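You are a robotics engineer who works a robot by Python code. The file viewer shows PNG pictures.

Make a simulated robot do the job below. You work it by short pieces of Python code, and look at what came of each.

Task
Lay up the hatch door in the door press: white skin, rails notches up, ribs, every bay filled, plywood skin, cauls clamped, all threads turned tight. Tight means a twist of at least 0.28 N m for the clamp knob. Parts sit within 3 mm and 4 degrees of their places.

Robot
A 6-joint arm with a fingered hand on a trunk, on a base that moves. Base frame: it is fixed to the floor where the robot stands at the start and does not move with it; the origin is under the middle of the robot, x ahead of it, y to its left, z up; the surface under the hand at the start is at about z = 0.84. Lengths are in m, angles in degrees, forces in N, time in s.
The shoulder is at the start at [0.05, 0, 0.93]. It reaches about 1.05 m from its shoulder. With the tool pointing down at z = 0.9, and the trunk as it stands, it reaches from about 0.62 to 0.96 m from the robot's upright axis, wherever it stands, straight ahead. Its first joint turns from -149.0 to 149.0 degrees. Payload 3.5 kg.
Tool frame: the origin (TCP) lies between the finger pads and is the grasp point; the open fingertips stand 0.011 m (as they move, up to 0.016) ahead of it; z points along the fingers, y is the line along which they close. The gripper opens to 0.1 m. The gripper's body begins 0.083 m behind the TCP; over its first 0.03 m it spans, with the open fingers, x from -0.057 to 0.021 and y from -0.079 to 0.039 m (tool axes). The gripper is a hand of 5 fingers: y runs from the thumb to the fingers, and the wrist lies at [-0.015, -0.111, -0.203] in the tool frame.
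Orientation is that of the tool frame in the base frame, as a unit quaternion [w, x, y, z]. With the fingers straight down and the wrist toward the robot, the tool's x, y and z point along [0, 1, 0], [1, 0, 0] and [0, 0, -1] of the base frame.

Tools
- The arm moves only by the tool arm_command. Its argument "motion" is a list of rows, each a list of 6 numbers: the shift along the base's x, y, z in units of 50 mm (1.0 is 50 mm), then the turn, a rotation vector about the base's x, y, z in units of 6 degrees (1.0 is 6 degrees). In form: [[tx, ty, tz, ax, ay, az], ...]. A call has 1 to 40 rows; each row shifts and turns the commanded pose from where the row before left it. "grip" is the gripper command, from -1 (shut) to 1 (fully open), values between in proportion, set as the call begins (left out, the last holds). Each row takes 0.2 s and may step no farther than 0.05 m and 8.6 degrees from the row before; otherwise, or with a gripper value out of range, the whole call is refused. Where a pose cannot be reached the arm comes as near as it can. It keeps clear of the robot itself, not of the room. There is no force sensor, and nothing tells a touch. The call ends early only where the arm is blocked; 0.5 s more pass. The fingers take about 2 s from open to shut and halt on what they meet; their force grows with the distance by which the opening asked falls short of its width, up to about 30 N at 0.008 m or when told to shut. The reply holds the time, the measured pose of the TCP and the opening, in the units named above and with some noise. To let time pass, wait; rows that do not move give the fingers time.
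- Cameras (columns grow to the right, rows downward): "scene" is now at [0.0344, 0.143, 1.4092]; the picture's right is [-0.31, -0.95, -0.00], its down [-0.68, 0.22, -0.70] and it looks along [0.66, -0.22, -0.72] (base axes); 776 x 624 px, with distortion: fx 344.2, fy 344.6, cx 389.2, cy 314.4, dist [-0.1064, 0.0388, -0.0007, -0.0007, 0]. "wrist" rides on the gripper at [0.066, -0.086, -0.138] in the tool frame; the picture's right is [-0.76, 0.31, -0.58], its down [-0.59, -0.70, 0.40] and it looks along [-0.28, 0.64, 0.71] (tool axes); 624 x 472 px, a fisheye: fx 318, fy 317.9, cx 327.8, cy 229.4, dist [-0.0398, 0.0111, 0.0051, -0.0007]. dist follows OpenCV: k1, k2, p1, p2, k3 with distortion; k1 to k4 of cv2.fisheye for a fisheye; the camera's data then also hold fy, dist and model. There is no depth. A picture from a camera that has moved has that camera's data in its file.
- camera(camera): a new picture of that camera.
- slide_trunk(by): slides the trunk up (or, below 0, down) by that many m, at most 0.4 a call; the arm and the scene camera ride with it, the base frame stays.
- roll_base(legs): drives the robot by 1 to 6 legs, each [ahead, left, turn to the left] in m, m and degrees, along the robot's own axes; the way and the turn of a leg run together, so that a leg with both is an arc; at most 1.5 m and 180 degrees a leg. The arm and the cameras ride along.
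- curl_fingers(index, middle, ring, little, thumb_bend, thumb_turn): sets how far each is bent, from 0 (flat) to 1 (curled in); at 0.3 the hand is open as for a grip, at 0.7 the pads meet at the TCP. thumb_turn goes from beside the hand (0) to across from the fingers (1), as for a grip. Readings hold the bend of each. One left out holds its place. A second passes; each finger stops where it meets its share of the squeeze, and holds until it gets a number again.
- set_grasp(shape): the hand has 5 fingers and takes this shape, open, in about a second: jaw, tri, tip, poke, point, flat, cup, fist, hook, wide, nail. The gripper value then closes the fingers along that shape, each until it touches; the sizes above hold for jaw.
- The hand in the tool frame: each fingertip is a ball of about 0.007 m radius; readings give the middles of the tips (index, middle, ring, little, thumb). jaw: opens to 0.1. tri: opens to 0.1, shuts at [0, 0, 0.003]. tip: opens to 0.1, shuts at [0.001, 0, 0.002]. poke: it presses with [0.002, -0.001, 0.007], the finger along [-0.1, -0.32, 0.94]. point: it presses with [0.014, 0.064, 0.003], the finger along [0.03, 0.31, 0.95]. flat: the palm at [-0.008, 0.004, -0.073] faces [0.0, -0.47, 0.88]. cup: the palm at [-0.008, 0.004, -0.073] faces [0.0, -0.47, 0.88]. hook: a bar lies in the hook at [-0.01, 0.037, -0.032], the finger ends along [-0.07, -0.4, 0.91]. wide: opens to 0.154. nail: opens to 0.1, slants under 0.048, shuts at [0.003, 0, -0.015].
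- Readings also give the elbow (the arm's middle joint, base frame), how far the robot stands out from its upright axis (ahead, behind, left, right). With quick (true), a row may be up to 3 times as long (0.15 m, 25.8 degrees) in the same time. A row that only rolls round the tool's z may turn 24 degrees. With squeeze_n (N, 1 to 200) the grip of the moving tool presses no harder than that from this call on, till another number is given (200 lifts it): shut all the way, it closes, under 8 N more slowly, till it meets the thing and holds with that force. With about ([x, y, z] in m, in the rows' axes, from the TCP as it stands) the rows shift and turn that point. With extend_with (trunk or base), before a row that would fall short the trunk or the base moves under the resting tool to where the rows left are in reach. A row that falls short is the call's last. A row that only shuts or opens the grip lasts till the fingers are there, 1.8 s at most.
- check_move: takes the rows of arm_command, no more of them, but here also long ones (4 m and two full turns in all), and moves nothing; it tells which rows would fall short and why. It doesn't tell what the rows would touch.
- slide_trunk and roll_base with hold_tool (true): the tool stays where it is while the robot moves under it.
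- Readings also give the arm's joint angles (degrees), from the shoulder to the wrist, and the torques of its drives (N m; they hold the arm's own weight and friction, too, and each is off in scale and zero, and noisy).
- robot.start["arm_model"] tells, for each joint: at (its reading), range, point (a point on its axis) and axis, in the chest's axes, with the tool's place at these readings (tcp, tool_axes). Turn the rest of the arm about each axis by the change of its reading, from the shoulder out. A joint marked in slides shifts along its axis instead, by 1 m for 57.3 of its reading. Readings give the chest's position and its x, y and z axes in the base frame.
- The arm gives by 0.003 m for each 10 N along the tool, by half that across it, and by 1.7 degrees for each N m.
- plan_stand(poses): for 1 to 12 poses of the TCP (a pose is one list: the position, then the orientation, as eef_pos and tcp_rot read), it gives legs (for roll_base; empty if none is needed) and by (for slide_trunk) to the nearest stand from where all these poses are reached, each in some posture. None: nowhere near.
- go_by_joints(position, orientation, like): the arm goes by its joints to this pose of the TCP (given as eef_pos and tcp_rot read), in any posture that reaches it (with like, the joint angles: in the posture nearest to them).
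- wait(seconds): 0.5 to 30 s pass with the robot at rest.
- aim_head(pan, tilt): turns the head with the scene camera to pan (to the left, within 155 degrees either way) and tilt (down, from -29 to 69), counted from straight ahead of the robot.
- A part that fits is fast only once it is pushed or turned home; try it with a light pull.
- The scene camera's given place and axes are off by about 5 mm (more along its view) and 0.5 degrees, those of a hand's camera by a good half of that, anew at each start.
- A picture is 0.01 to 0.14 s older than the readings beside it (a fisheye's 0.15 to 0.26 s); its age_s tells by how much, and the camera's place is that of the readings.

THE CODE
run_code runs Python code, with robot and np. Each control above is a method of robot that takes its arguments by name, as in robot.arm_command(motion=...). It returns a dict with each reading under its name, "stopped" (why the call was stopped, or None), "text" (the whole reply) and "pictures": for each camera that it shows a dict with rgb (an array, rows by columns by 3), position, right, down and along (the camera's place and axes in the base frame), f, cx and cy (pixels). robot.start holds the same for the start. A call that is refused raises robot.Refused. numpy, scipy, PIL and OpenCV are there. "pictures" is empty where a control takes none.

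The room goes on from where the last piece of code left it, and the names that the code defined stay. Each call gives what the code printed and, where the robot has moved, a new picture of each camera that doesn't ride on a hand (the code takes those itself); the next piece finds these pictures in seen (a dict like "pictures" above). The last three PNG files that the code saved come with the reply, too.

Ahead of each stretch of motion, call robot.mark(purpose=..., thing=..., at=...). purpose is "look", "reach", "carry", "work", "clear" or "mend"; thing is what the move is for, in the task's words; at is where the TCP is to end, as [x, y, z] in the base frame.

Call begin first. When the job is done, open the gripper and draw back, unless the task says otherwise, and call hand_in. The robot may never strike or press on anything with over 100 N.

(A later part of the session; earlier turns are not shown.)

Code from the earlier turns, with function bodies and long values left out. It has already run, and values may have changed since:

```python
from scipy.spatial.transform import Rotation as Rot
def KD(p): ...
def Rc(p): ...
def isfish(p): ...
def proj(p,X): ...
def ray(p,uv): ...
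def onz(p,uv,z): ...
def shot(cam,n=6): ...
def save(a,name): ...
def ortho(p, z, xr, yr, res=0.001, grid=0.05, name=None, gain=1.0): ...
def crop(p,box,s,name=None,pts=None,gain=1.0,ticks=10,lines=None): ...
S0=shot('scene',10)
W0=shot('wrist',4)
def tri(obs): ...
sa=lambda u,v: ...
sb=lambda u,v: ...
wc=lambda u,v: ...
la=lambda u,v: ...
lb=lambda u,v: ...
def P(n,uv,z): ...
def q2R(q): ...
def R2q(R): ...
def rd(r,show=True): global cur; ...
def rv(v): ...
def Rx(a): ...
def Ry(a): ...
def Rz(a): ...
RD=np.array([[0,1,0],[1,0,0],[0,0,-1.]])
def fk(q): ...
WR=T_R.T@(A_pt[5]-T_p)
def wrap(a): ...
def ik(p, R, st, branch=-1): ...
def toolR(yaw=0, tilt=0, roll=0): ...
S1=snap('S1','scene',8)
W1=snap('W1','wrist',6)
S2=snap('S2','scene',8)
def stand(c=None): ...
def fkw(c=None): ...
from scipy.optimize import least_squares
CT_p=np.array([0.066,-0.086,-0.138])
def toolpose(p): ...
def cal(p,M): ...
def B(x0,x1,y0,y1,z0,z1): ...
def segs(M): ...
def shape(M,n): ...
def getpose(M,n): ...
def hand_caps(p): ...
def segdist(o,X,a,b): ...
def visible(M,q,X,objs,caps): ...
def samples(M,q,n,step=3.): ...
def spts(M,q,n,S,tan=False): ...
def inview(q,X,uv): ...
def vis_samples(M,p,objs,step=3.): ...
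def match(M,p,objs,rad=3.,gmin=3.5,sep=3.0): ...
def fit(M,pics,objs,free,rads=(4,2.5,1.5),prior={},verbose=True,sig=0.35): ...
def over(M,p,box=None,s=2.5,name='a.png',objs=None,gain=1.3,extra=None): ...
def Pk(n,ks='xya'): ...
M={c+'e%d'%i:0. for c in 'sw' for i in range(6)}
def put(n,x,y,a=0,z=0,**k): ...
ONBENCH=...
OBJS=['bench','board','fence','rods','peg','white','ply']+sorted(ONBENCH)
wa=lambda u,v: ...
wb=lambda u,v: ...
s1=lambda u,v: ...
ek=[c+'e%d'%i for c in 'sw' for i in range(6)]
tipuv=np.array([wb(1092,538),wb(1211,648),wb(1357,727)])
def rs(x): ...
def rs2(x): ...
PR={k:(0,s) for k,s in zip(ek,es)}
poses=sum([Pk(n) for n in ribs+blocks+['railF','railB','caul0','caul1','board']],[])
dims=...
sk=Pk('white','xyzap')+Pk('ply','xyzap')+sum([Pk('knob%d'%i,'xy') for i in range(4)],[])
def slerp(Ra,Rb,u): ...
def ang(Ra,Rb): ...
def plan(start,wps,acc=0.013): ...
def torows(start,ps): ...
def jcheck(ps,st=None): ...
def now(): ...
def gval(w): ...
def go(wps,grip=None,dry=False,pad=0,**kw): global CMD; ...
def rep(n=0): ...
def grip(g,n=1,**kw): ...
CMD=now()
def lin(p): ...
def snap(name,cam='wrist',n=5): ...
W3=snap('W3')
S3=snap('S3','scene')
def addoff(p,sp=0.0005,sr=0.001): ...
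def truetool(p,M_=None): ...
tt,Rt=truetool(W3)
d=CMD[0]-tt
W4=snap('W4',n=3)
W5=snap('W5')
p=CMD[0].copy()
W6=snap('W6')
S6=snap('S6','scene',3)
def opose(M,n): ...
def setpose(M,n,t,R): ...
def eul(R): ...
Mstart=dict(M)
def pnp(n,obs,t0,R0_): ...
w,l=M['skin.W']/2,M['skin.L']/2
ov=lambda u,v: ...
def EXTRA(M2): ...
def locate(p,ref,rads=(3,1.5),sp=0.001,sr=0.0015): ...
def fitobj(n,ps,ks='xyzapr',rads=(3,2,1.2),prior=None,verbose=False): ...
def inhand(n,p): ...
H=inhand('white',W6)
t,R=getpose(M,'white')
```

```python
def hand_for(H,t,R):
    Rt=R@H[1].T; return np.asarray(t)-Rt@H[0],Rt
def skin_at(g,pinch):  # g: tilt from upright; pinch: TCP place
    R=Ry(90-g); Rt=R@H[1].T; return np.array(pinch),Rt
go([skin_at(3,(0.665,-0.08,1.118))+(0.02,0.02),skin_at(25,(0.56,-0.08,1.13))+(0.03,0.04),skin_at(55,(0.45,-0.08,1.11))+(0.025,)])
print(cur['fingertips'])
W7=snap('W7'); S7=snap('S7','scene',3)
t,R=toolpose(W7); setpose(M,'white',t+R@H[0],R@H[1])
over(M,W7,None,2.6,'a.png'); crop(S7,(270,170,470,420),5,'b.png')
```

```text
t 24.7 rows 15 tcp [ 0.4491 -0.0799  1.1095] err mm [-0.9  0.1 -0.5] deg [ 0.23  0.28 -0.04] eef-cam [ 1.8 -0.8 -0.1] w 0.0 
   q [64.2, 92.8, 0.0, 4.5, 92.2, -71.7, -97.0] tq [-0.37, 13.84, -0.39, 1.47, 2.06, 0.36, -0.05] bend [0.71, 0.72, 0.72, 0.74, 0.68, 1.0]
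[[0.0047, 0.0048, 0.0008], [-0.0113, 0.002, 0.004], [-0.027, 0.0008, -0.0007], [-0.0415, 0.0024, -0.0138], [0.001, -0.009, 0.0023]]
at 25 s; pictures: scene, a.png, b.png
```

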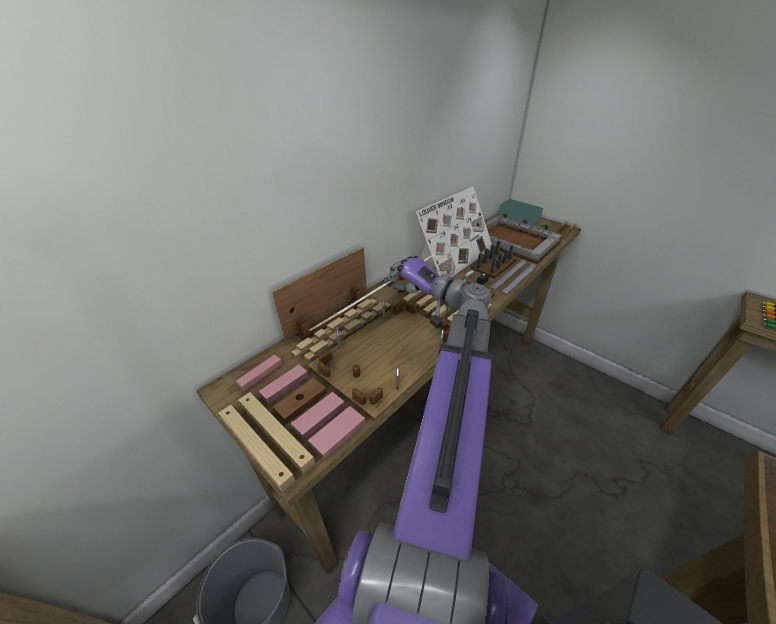

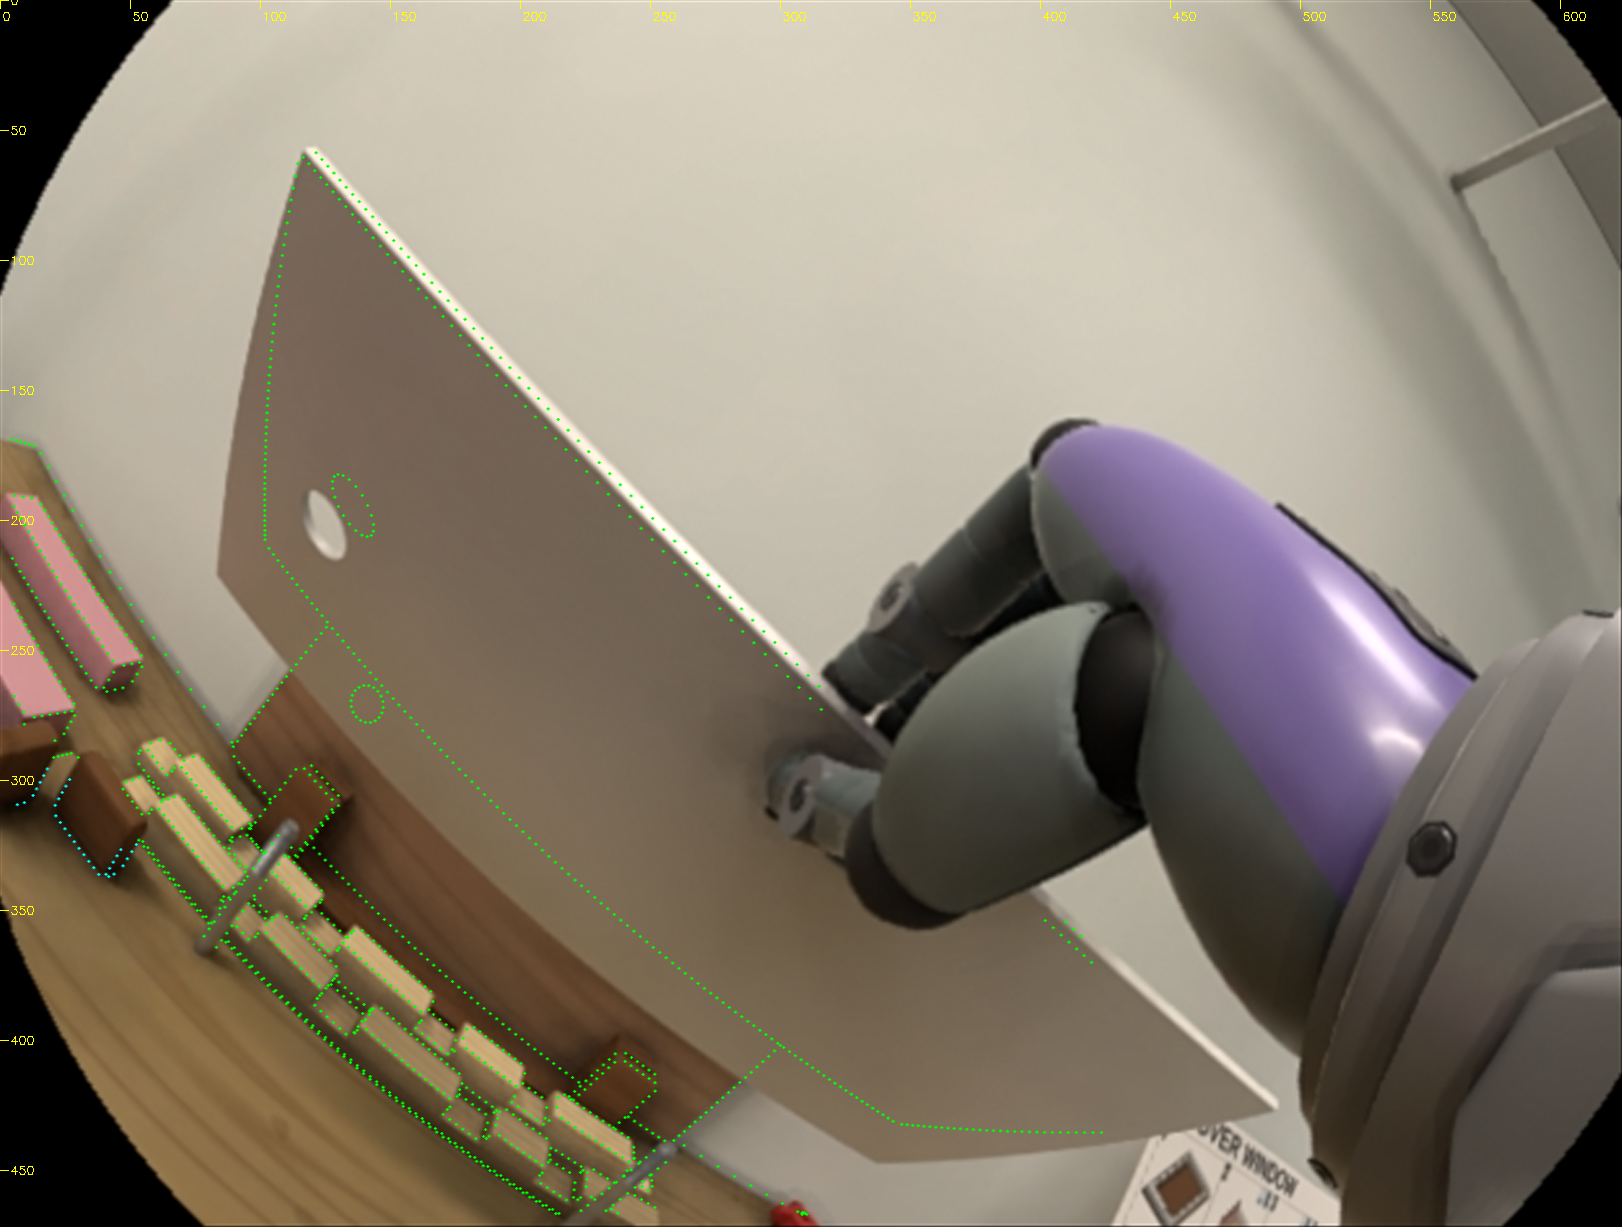

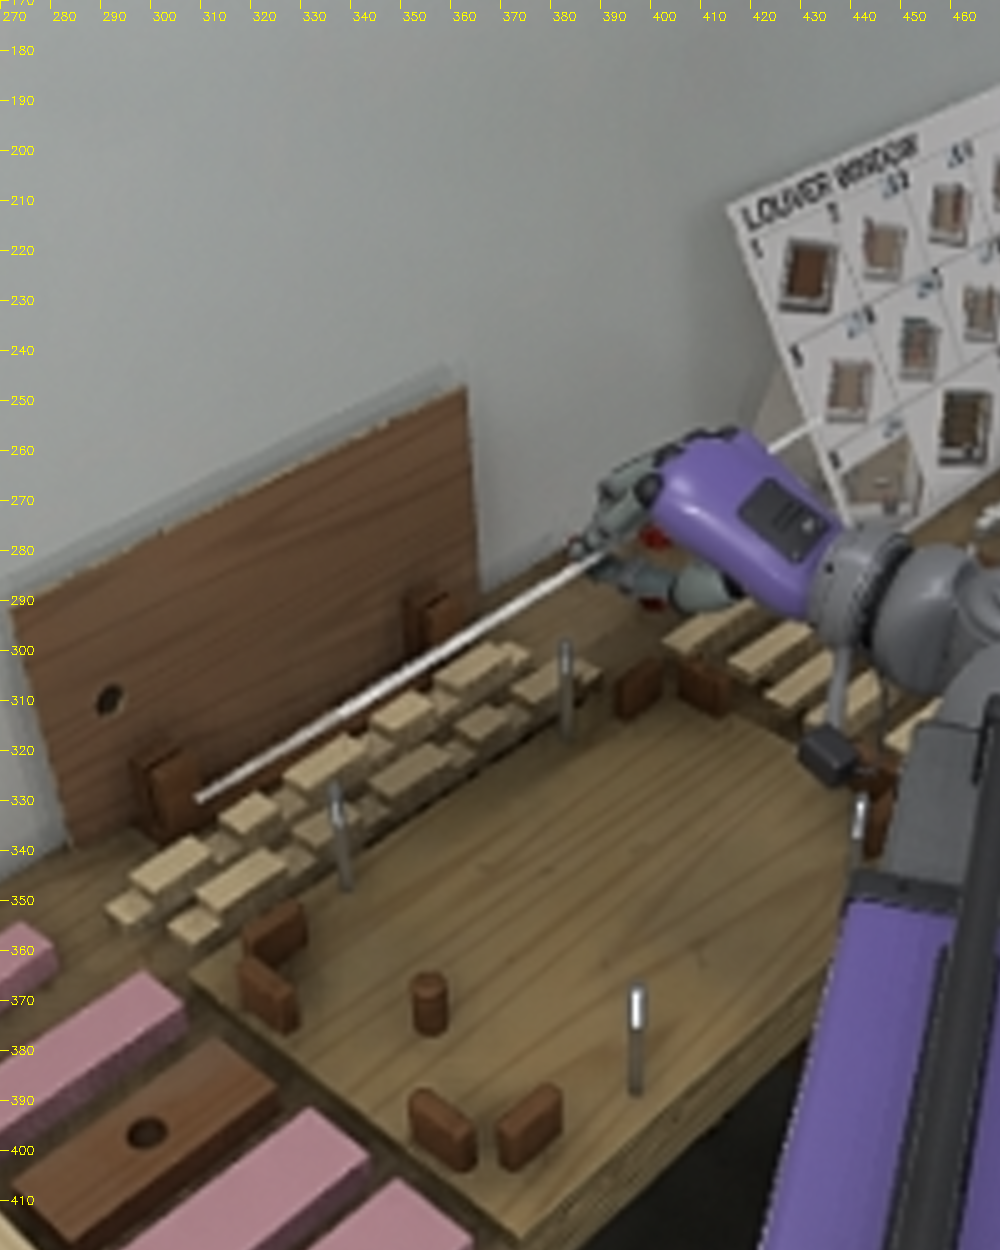

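```python
t,R=getpose(M,'white')
pnp('white',[(W7,(-w,l,-0.0018),ov(301,153)),(W7,(w,l,-0.0018),ov(217,573)),(W7,(w,-l,-0.0018),ov(876,1162)),(W7,(-w,-l,-0.0018),ov(1275,1109)),(W7,(0,0.1357,-0.0018),ov(324,525))],t,R)
locate(W7,['railF','railB','foamA','foamB','rods','board','ply'])
fitobj('white',[W7])
H=inhand('white',W7); print(H[0],eul(RD@H[1]@Ry(-90)))
pics=[S0,W0,W1,S1,S2,W3,S3]
crop(W7,(0,260,130,380),10,'a.png',gain=1.6)
crop(W6,(0,320,110,420),10,'b.png',gain=1.6)
```

```text
pnp [ 0.3 -0.4  0.5  0.7  0.3 -0.3 -0.3  0.2 -0.7 -0.1]
W7 off mm [ 1.  -0.5  0.4 -2.  -0.2 -0.2]
white [ 0.5059 -0.0802  1.055 ] eul [ 0.18 43.56 -0.28] sd [0.21 0.34 0.06 0.1  0.06 0.03]
[ 0.002  -0.015   0.0769] [-11.11  10.07  -0.73]
at 25 s; pictures: a.png, b.png
```

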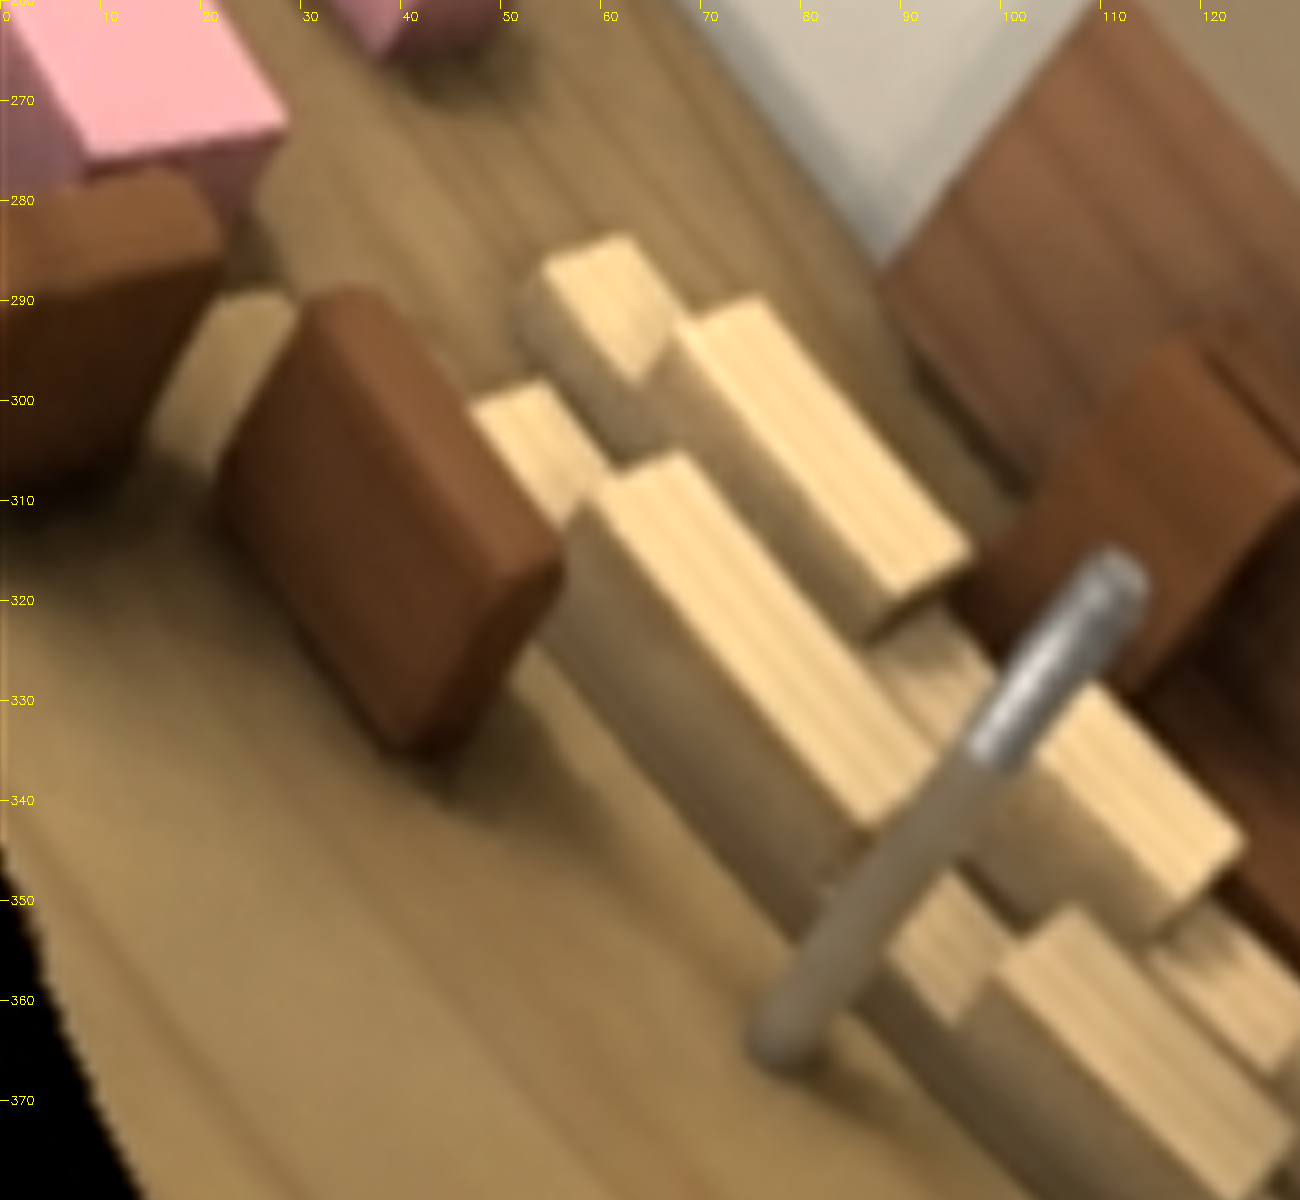

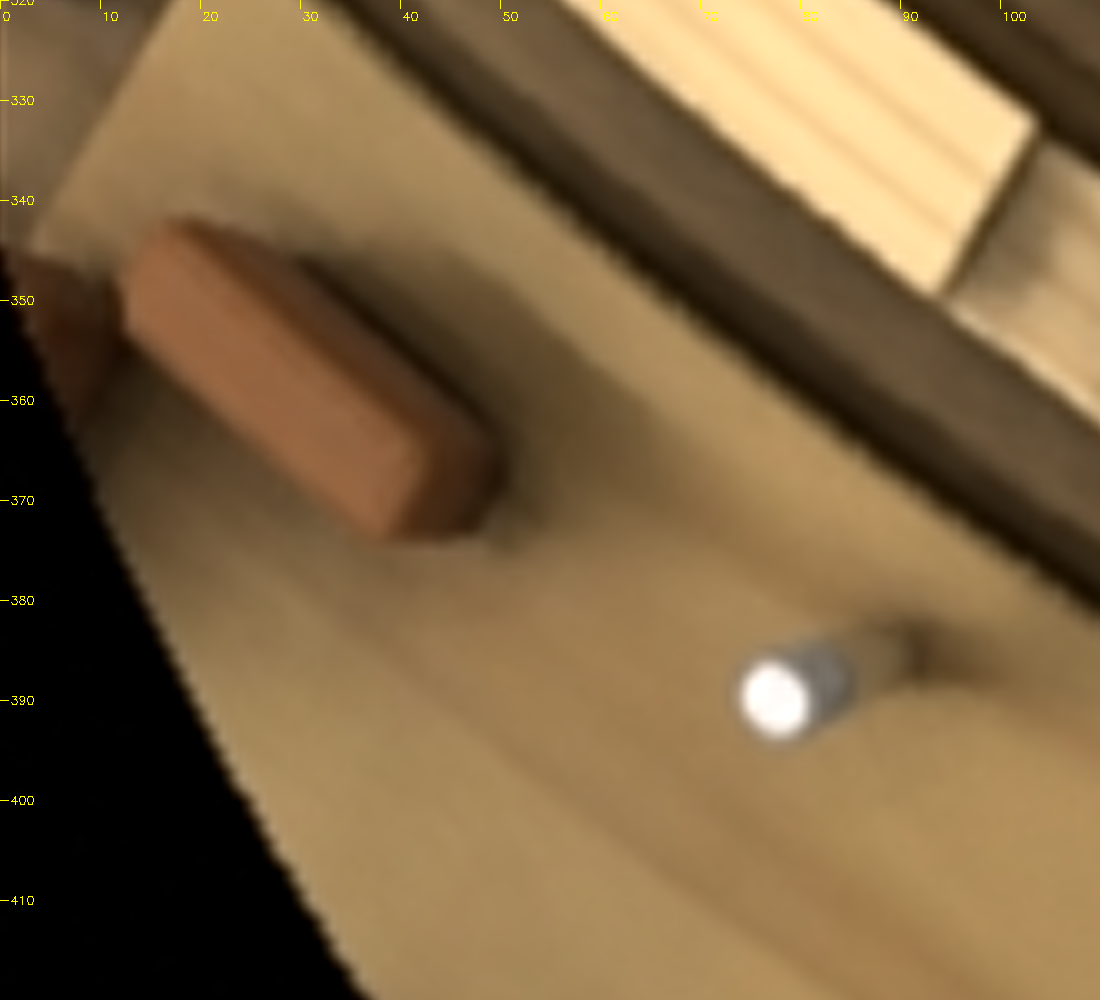

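```python
t7,R7=truetool(W7)
def tooltri(Wp,Sp,a,b,t,R):
    X,e=tri([(cal(Wp,M),a),(cal(Sp,M),b)]); return R.T@(X-t),e
print('MCP',tooltri(W7,S7,ov(915,862),(403.8,287.4),t7,R7))
print('IP',tooltri(W7,S7,ov(815,803),(395,284.6),t7,R7))
t6,R6=truetool(W6)
print('MCP6',tooltri(W6,S6,ov(915,862),(250+505/6,170+435/6),t6,R6))
print('IP6',tooltri(W6,S6,ov(815,803),(250+483/6,170+490/6),t6,R6))
t0_,R0_=truetool(W0)
print('open MCP',tooltri(W0,S0,(240+525/5,150+1030/5),(620+585/8,30+905/8),t0_,R0_))
print('open IP',tooltri(W0,S0,(240+255/5,150+1180/5),(620+545/8,30+1090/8),t0_,R0_))
print('open CMC',tooltri(W0,S0,(440,275),(620+605/8,30+670/8),t0_,R0_))
print('open iMCP',tooltri(W0,S0,(416,180),(620+335/8,30+695/8),t0_,R0_))
print('open iPIP',tooltri(W0,S0,(364,199),(620+190/8,30+855/8),t0_,R0_))
crop(S7,(380,245,460,335),14,'a.png',gain=1.3)
```

```text
MCP (array([-0.0048, -0.0296, -0.0345]), [array([-6. , -0.9]), array([ 0.8, -0.7])])
IP (array([ 0.0008, -0.0156, -0.011 ]), [array([3.2, 0.1]), array([-0.4,  0.5])])
MCP6 (array([-0.0007, -0.0352, -0.047 ]), [array([1.9, 1.9]), array([-0.3,  0.2])])
IP6 (array([ 0.0023, -0.0177, -0.0123]), [array([0.9, 1.5]), array([-0.3,  0.1])])
open MCP (array([ 0.0049, -0.0474, -0.0535]), [array([-0.3, -3.1]), array([0.7, 0.2])])
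open IP (array([ 0.0021, -0.059 , -0.0179]), [array([-0.1, -0.5]), array([0.1, 0. ])])
open CMC (array([ 0.0057, -0.0251, -0.0923]), [array([ 1.3, -6.6]), array([0.9, 0.8])])
open iMCP (array([ 0.0085,  0.0298, -0.0754]), [array([-0.5,  0.8]), array([-0. , -0.2])])
open iPIP (array([ 0.0095,  0.0446, -0.0354]), [array([ 0.1, -0.2]), array([0. , 0.1])])
at 25 s; pictures: a.png
```

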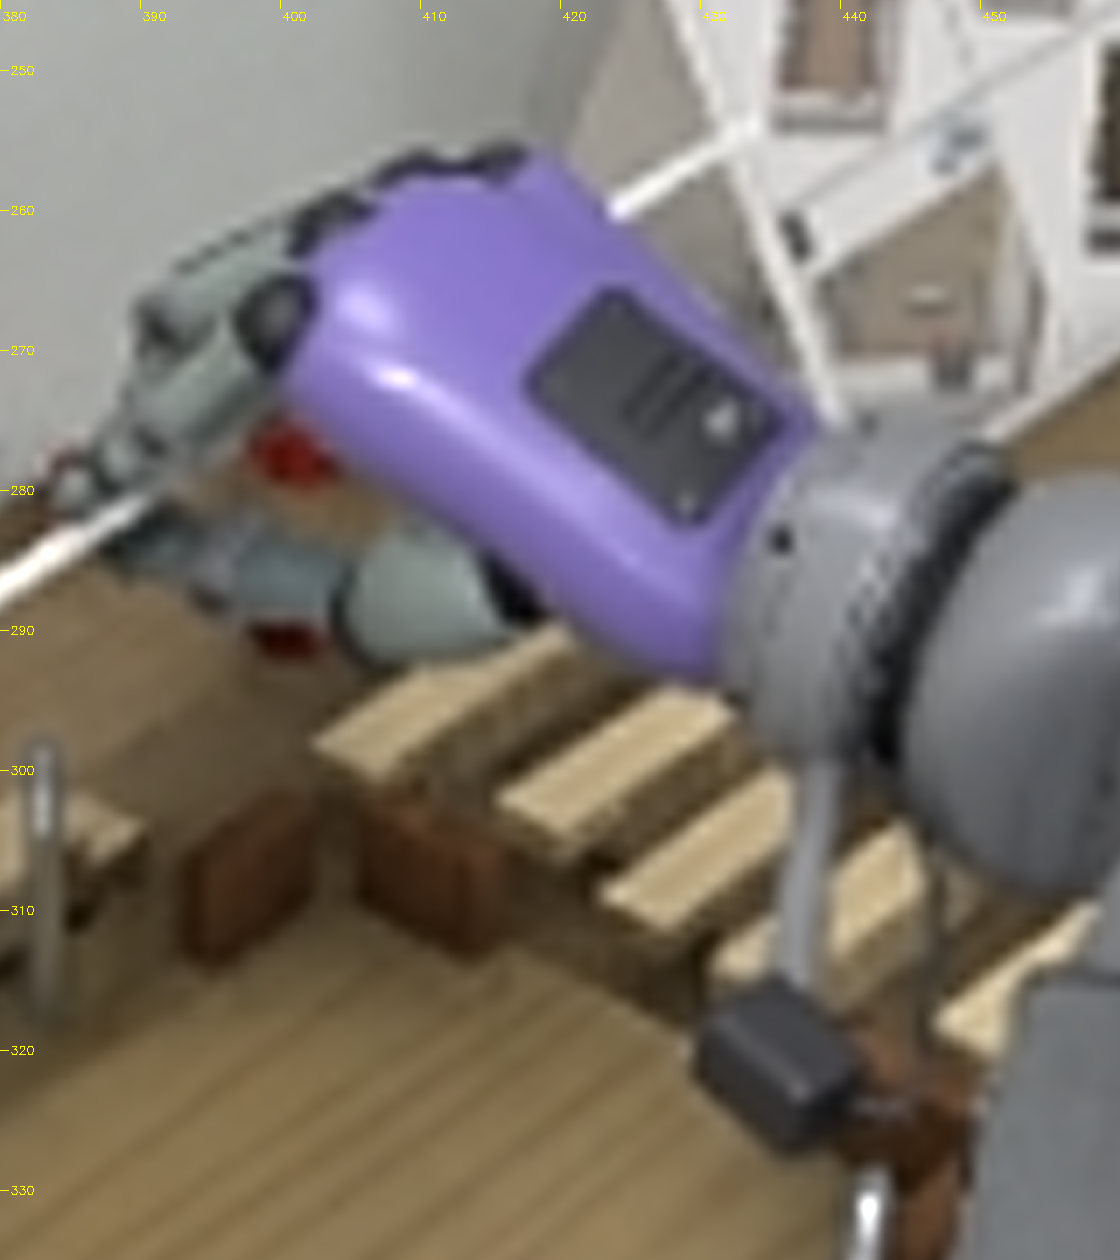

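```python
def droop(H,deg):
    ax=H[1][:,1]; Q=rv(ax*np.radians(deg)); c=np.array([0,-0.003,0.002])
    return (c+Q@(H[0]-c),Q@H[1])
tb,Rb=getpose(M,'board'); PEG=tb+Rb@[M['peg.px'],M['peg.py'],0]; print(tb,PEG)
def skin_pose(th,h,dx=0,dy=0):
    R=Rb@Ry(th); return PEG+[dx,dy,h]-R@[0,M['skin.hy'],0],R
H2=droop(H,3.0)
a=hand_for(H2,*skin_pose(22,0.13,0.008)); b=hand_for(H2,*skin_pose(10,0.066))
print(a[0],b[0],b[0]+b[1]@CT_p,b[0]+b[1]@WR)
go([a+(0.025,0.03),b+(0.015,)])
W8=snap('W8'); S8=snap('S8','scene',4)
t,R=toolpose(W8); setpose(M,'white',t+R@H2[0],R@H2[1])
over(M,W8,None,2.6,'a.png'); over(M,S8,(280,270,480,430),7,'b.png',objs=['white','peg'])
```

```text
[ 0.4522 -0.0798  0.8582] [0.4531 0.0555 0.8582]
[ 0.3888 -0.0803  1.0189] [ 0.376  -0.0803  0.9392] [ 0.2428 -0.0335  0.8349] [ 0.1795 -0.1185  0.8221]
t 27.5 rows 12 tcp [ 0.375  -0.0804  0.9396] err mm [-0.9 -0.2  0.5] deg [ 0.06  0.26 -0.24] eef-cam [ 1.5 -0.3 -0.9] w 0.0 
   q [68.3, 62.2, 0.0, 7.4, 130.0, -98.1, -133.5] tq [-1.49, 13.3, -0.97, -20.84, 1.62, -0.92, -0.19] bend [0.71, 0.71, 0.72, 0.74, 0.69, 1.0]
at 28 s; pictures: scene, a.png, b.png
```

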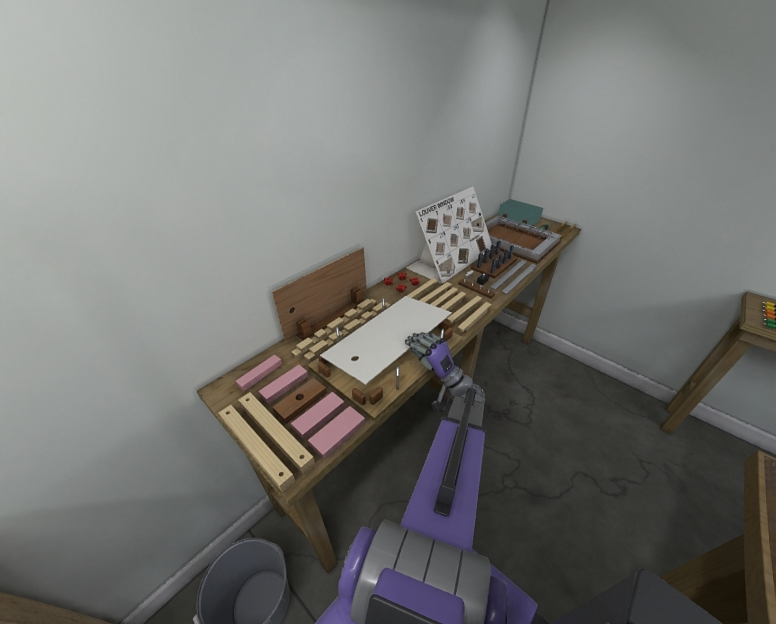

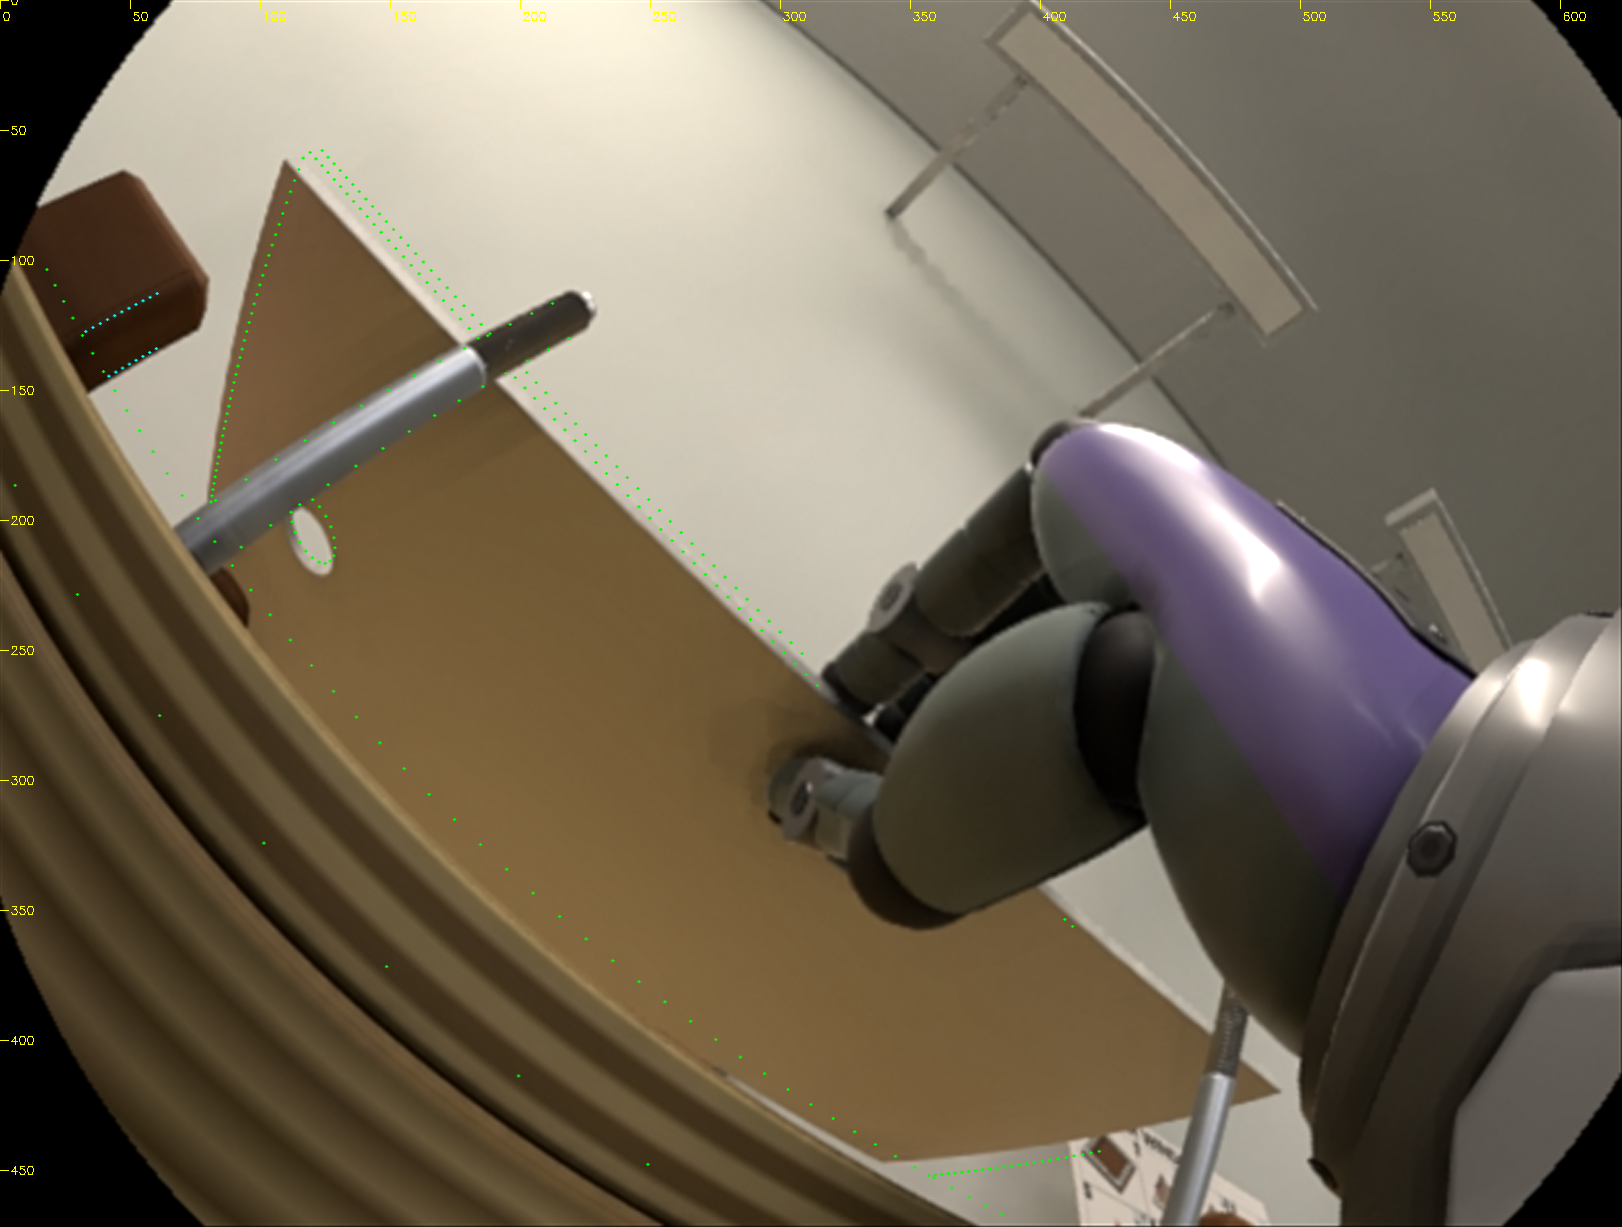

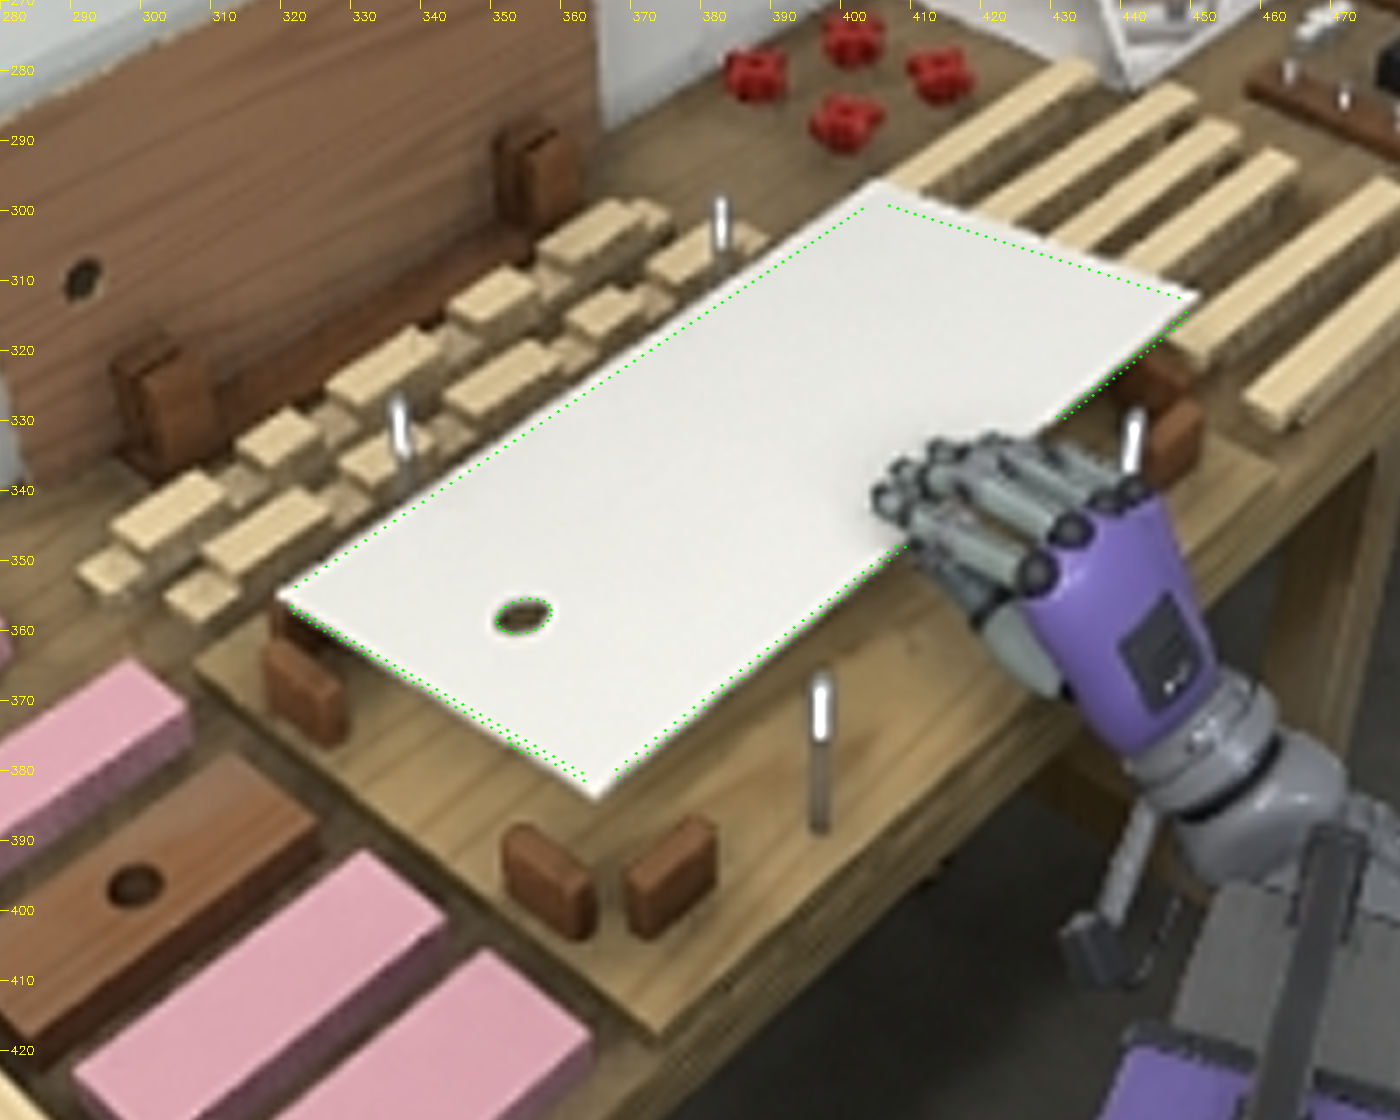

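```python
_shape=shape
def shape(M,n): return _shape(M,n.split('@')[0])
s_=open('mdl.py').read(); i0=s_.index('def samples('); i1=s_.index('def spts(')
exec(s_[i0:i1].replace("if n in('white','ply') and","if n.split('@')[0] in('white','ply') and"))
INST={n:n for n in OBJS}
def newinst(n,t,R,*ps):
    """the thing has moved: a new instance of it, for pictures ps and those to come"""
    old=INST[n]; k=sum(1 for x in M if x.startswith(n+'@') and x.endswith('.x')); new='%s@%d'%(n,k)
    setpose(M,new,t,R); INST[n]=new; OBJS[OBJS.index(old)]=new
    for p in ps: p['objs']=[new if o.split('@')[0]==n else o for o in p['objs']]
    return new
t8,R8=getpose(M,'white')
setpose(M,'white',[0.7122,-0.0802,0.9448],Ry(90))
def from_hand(n,Hh,p,*ps):
    t,R=truetool(p); return newinst(n,t+R@Hh[0],R@Hh[1],p,*ps)
n7=from_hand('white',H,W7,S7)
n8=newinst('white',t8,R8,W8,S8)
pnp(n8,[(W8,(-w,l,-0.0018),ov(285,160)),(W8,(w,-l,-0.0018),ov(882,1162)),(W8,(-w,-l,-0.0018),ov(1281,1091)),(W8,(0,0.1357,-0.0018),ov(311,540)),
 (S8,(w,l,0.0018),(280+277/7,270+595/7)),(S8,(-w,l,0.0018),(280+596/7,270+795/7)),(S8,(w,-l,0.0018),(280+876/7,270+179/7))],t8,R8)
def EXTRA(M2):
    if not TIPON: return np.zeros(0)
    M3={k:M2[k] for k in ek}
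    t,R=toolpose(W1); return (proj(cal(W1,M3),t+np.array(W1['st']['fingertips'])[:3]@R.T)-tipuv).ravel()*0.35/0.7
TIPON=True
W8['use']=['rods','fence',n8]
pics=[S0,W0,W1,S1,S2,W3,S3,W7,W8,S8]
offs=sum([addoff(p,0.0008,0.0012) for p in pics],[])
use=[o for o in pics[0]['objs'] if o not in('bench','rack')]+[n7,n8]
sd=fit(M,pics,use,ek+offs+poses+dims+Pk('white','xyz')+Pk('ply','xyzp')+Pk(n7,'xyzapr')+Pk(n8,'xyzapr')+sk[10:]+['skin.T','f.y0'],rads=(3,2,1.5),prior=PR)
TIPON=False
over(M,W8,None,2.6,'a.png'); over(M,S8,(280,270,480,430),7,'b.png',objs=[n8,'peg','rods'])
```

```text
pnp [ 0.2  0.2  0.3 -0.2 -0.1  0.1 -0.6 -0.3  0.3 -0.1  0.3 -0.5  0.   0.2]
n 15559 med 0.115 inl 0.91
se0 0.0062(0.0010); se1 0.0023(0.0009); se2 0.0028(0.0013); se3 0.0039(0.0009); se4 0.0013(0.0010); se5 0.0006(0.0008); we0 0.0037(0.0004); we1 -0.0011(0.0003); we2 -0.0016(0.0007); we3 0.0027(0.0009); we4 0.0014(0.0009); we5 -0.0012(0.0007); S0_0 -0.0003(0.0005); S0_1 -0.0002(0.0006); S0_2 0.0001(0.0006); S0_3 -0.0000(0.0007); S0_4 -0.0003(0.0007); S0_5 0.0002(0.0006); W0_0 0.0001(0.0006); W0_1 0.0006(0.0006); W0_2 0.0010(0.0006); W0_3 0.0012(0.0009); W0_4 -0.0009(0.0009); W0_5 -0.0003(0.0007); W1_0 -0.0004(0.0005); W1_1 -0.0008(0.0005); W1_2 -0.0005(0.0005); W1_3 -0.0001(0.0008); W1_4 0.0008(0.0009); W1_5 -0.0005(0.0007); S1_0 0.0002(0.0005); S1_1 0.0000(0.0005); S1_2 0.0001(0.0006); S1_3 -0.0000(0.0007); S1_4 -0.0001(0.0008); S1_5 0.0000(0.0007); S2_0 0.0000(0.0006); S2_1 -0.0000(0.0006); S2_2 -0.0001(0.0007); S2_3 0.0001(0.0007); S2_4 0.0001(0.0008); S2_5 -0.0001(0.0007); W3_0 -0.0001(0.0005); W3_1 0.0006(0.0005); W3_2 -0.0006(0.0005); W3_3 -0.0003(0.0008); W3_4 0.0004(0.0009); W3_5 0.0001(0.0007); S3_0 -0.0000(0.0006); S3_1 -0.0001(0.0006); S3_2 -0.0001(0.0007); S3_3 0.0001(0.0007); S3_4 0.0001(0.0008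); S3_5 -0.0001(0.0007); W7_0 0.0004(0.0005); W7_1 -0.0005(0.0005); W7_2 -0.0001(0.0006); W7_3 -0.0011(0.0008); W7_4 0.0002(0.0010); W7_5 -0.0000(0.0009); W8_0 0.0001(0.0006); W8_1 0.0005(0.0005); W8_2 0.0001(0.0007); W8_3 0.0003(0.0011); W8_4 -0.0000(0.0012); W8_5 0.0002(0.0011); S8_0 -0.0000(0.0006); S8_1 -0.0000(0.0006); S8_2 -0.0001(0.0007); S8_3 0.0001(0.0007); S8_4 0.0001(0.0008); S8_5 -0.0001(0.0007); rib0.x 0.3428(0.0007); rib0.y -0.4048(0.0006); rib0.a -0.01(0.10); rib1.x 0.3915(0.0007); rib1.y -0.4170(0.0007); rib1.a -2.29(0.09); rib2.x 0.4481(0.0007); rib2.y -0.4005(0.0006); rib2.a -0.91(0.13); rib3.x 0.4867(0.0007); rib3.y -0.4045(0.0007); rib3.a 0.02(0.13); rib4.x 0.5277(0.0007); rib4.y -0.4176(0.0007); rib4.a -1.88(0.13); rib5.x 0.5825(0.0007); rib5.y -0.4042(0.0007); rib5.a 0.01(0.13); foamA.x 0.6736(0.0007); foamA.y 0.2371(0.0007); foamA.a 3.51(0.18); foamB.x 0.5848(0.0007); foamB.y 0.2118(0.0007); foamB.a 0.06(0.18); foamC.x 0.4310(0.0007); foamC.y 0.2117(0.0007); foamC.a 0.04(0.18); foamD.x 0.3581(0.0007); foamD.y 0.2117(0.0007); foamD.a 0.08(0.16); lock.x 0.5052(0.0007); lock.y 0.2148(0.0007); lock.a 0.60(0.19); railF.x 0.6224(0.0007); railF.y -0.0802(0.0006); railF.a 0.00(0.05); railB.x 0.6699(0.0007); railB.y -0.0622(0.0006); railB.a 181.83(0.04); caul0.x 0.4729(0.0007); caul0.y 0.3184(0.0008); caul0.a -0.06(0.07); caul1.x 0.4728(0.0007); caul1.y 0.3753(0.0008); caul1.a -0.00(0.07); board.x 0.4523(0.0007); board.y -0.0803(0.0005); board.a 0.05(0.05); rail.L 0.3693(0.0005); rail.W 0.0241(0.0001); rail.H 0.0224(0.0002); rail.ne 0.0220(0.0002); rail.n 0.0234(0.0001); rail.s0 0.0543(0.0002); rail.s1 0.0403(0.0002); rail.s2 0.0563(0.0002); rail.s3 0.0322(0.0002); rib.L 0.1886(0.0003); rib.W 0.0211(0.0001); foam.L 0.1363(0.0002); foam.H 0.0213(0.0002); lock.R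 0.0113(0.0002); lock.hx 0.0001(0.0003); lock.hy -0.0003(0.0003); caul.L 0.2731(0.0005); caul.W 0.0351(0.0001); caul.H 0.0319(0.0002); caul.D 0.2358(0.0004); caul.R 0.0054(0.0001); skin.W 0.1885(0.0003); skin.L 0.3701(0.0005); skin.hx -0.0001(0.0002); skin.hy 0.1354(0.0003); skin.R 0.0109(0.0001); board.z 0.8579(0.0005); board.W 0.2732(0.0003); board.L 0.4096(0.0005); rod.X 0.1177(0.0002); rod.Y 0.0991(0.0002); rod.oy -0.0051(0.0002); rod.R 0.0034(0.0001); peg.px 0.0009(0.0003); peg.py 0.1353(0.0003); peg.R 0.0102(0.0002); bench.z 0.8420(0.0006); f.X 0.0967(0.0003); f.Y 0.1870(0.0004); f.T 0.0132(0.0004); knob.H 0.0211(0.0004); foamA.W 0.0316(0.0003); foamB.W 0.0396(0.0002); foamC.W 0.0475(0.0003); foamD.W 0.0556(0.0002); lock.W 0.0538(0.0003); white.x 0.7122(0.0007); white.y -0.0803(0.0006); white.z 0.9443(0.0005); ply.x 0.7363(0.0008); ply.y -0.0799(0.0006); ply.z 0.9431(0.0006); ply.p 0.55(0.27); white@0.x 0.5062(0.0008); white@0.y -0.0804(0.0006); white@0.z 1.0545(0.0005); white@0.a 0.08(0.11); white@0.p 0.03(0.09); white@0.r -0.02(0.05); white@1.x 0.4531(0.0007); white@1.y -0.0814(0.0007); white@1.z 0.9267(0.0006); white@1.a 0.14(0.11); white@1.p 0.28(0.15); white@1.r -0.18(0.09); knob0.x 0.6502(0.0008); knob0.y -0.3708(0.0007); knob1.x 0.7208(0.0008); knob1.y -0.3734(0.0007); knob2.x 0.7039(0.0008); knob2.y -0.4397(0.0007); knob3.x 0.6425(0.0008); knob3.y -0.4431(0.0007); skin.T 0.0036(0.0001); f.y0 0.1421(0.0004)
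at 28 s; pictures: a.png, b.png
```

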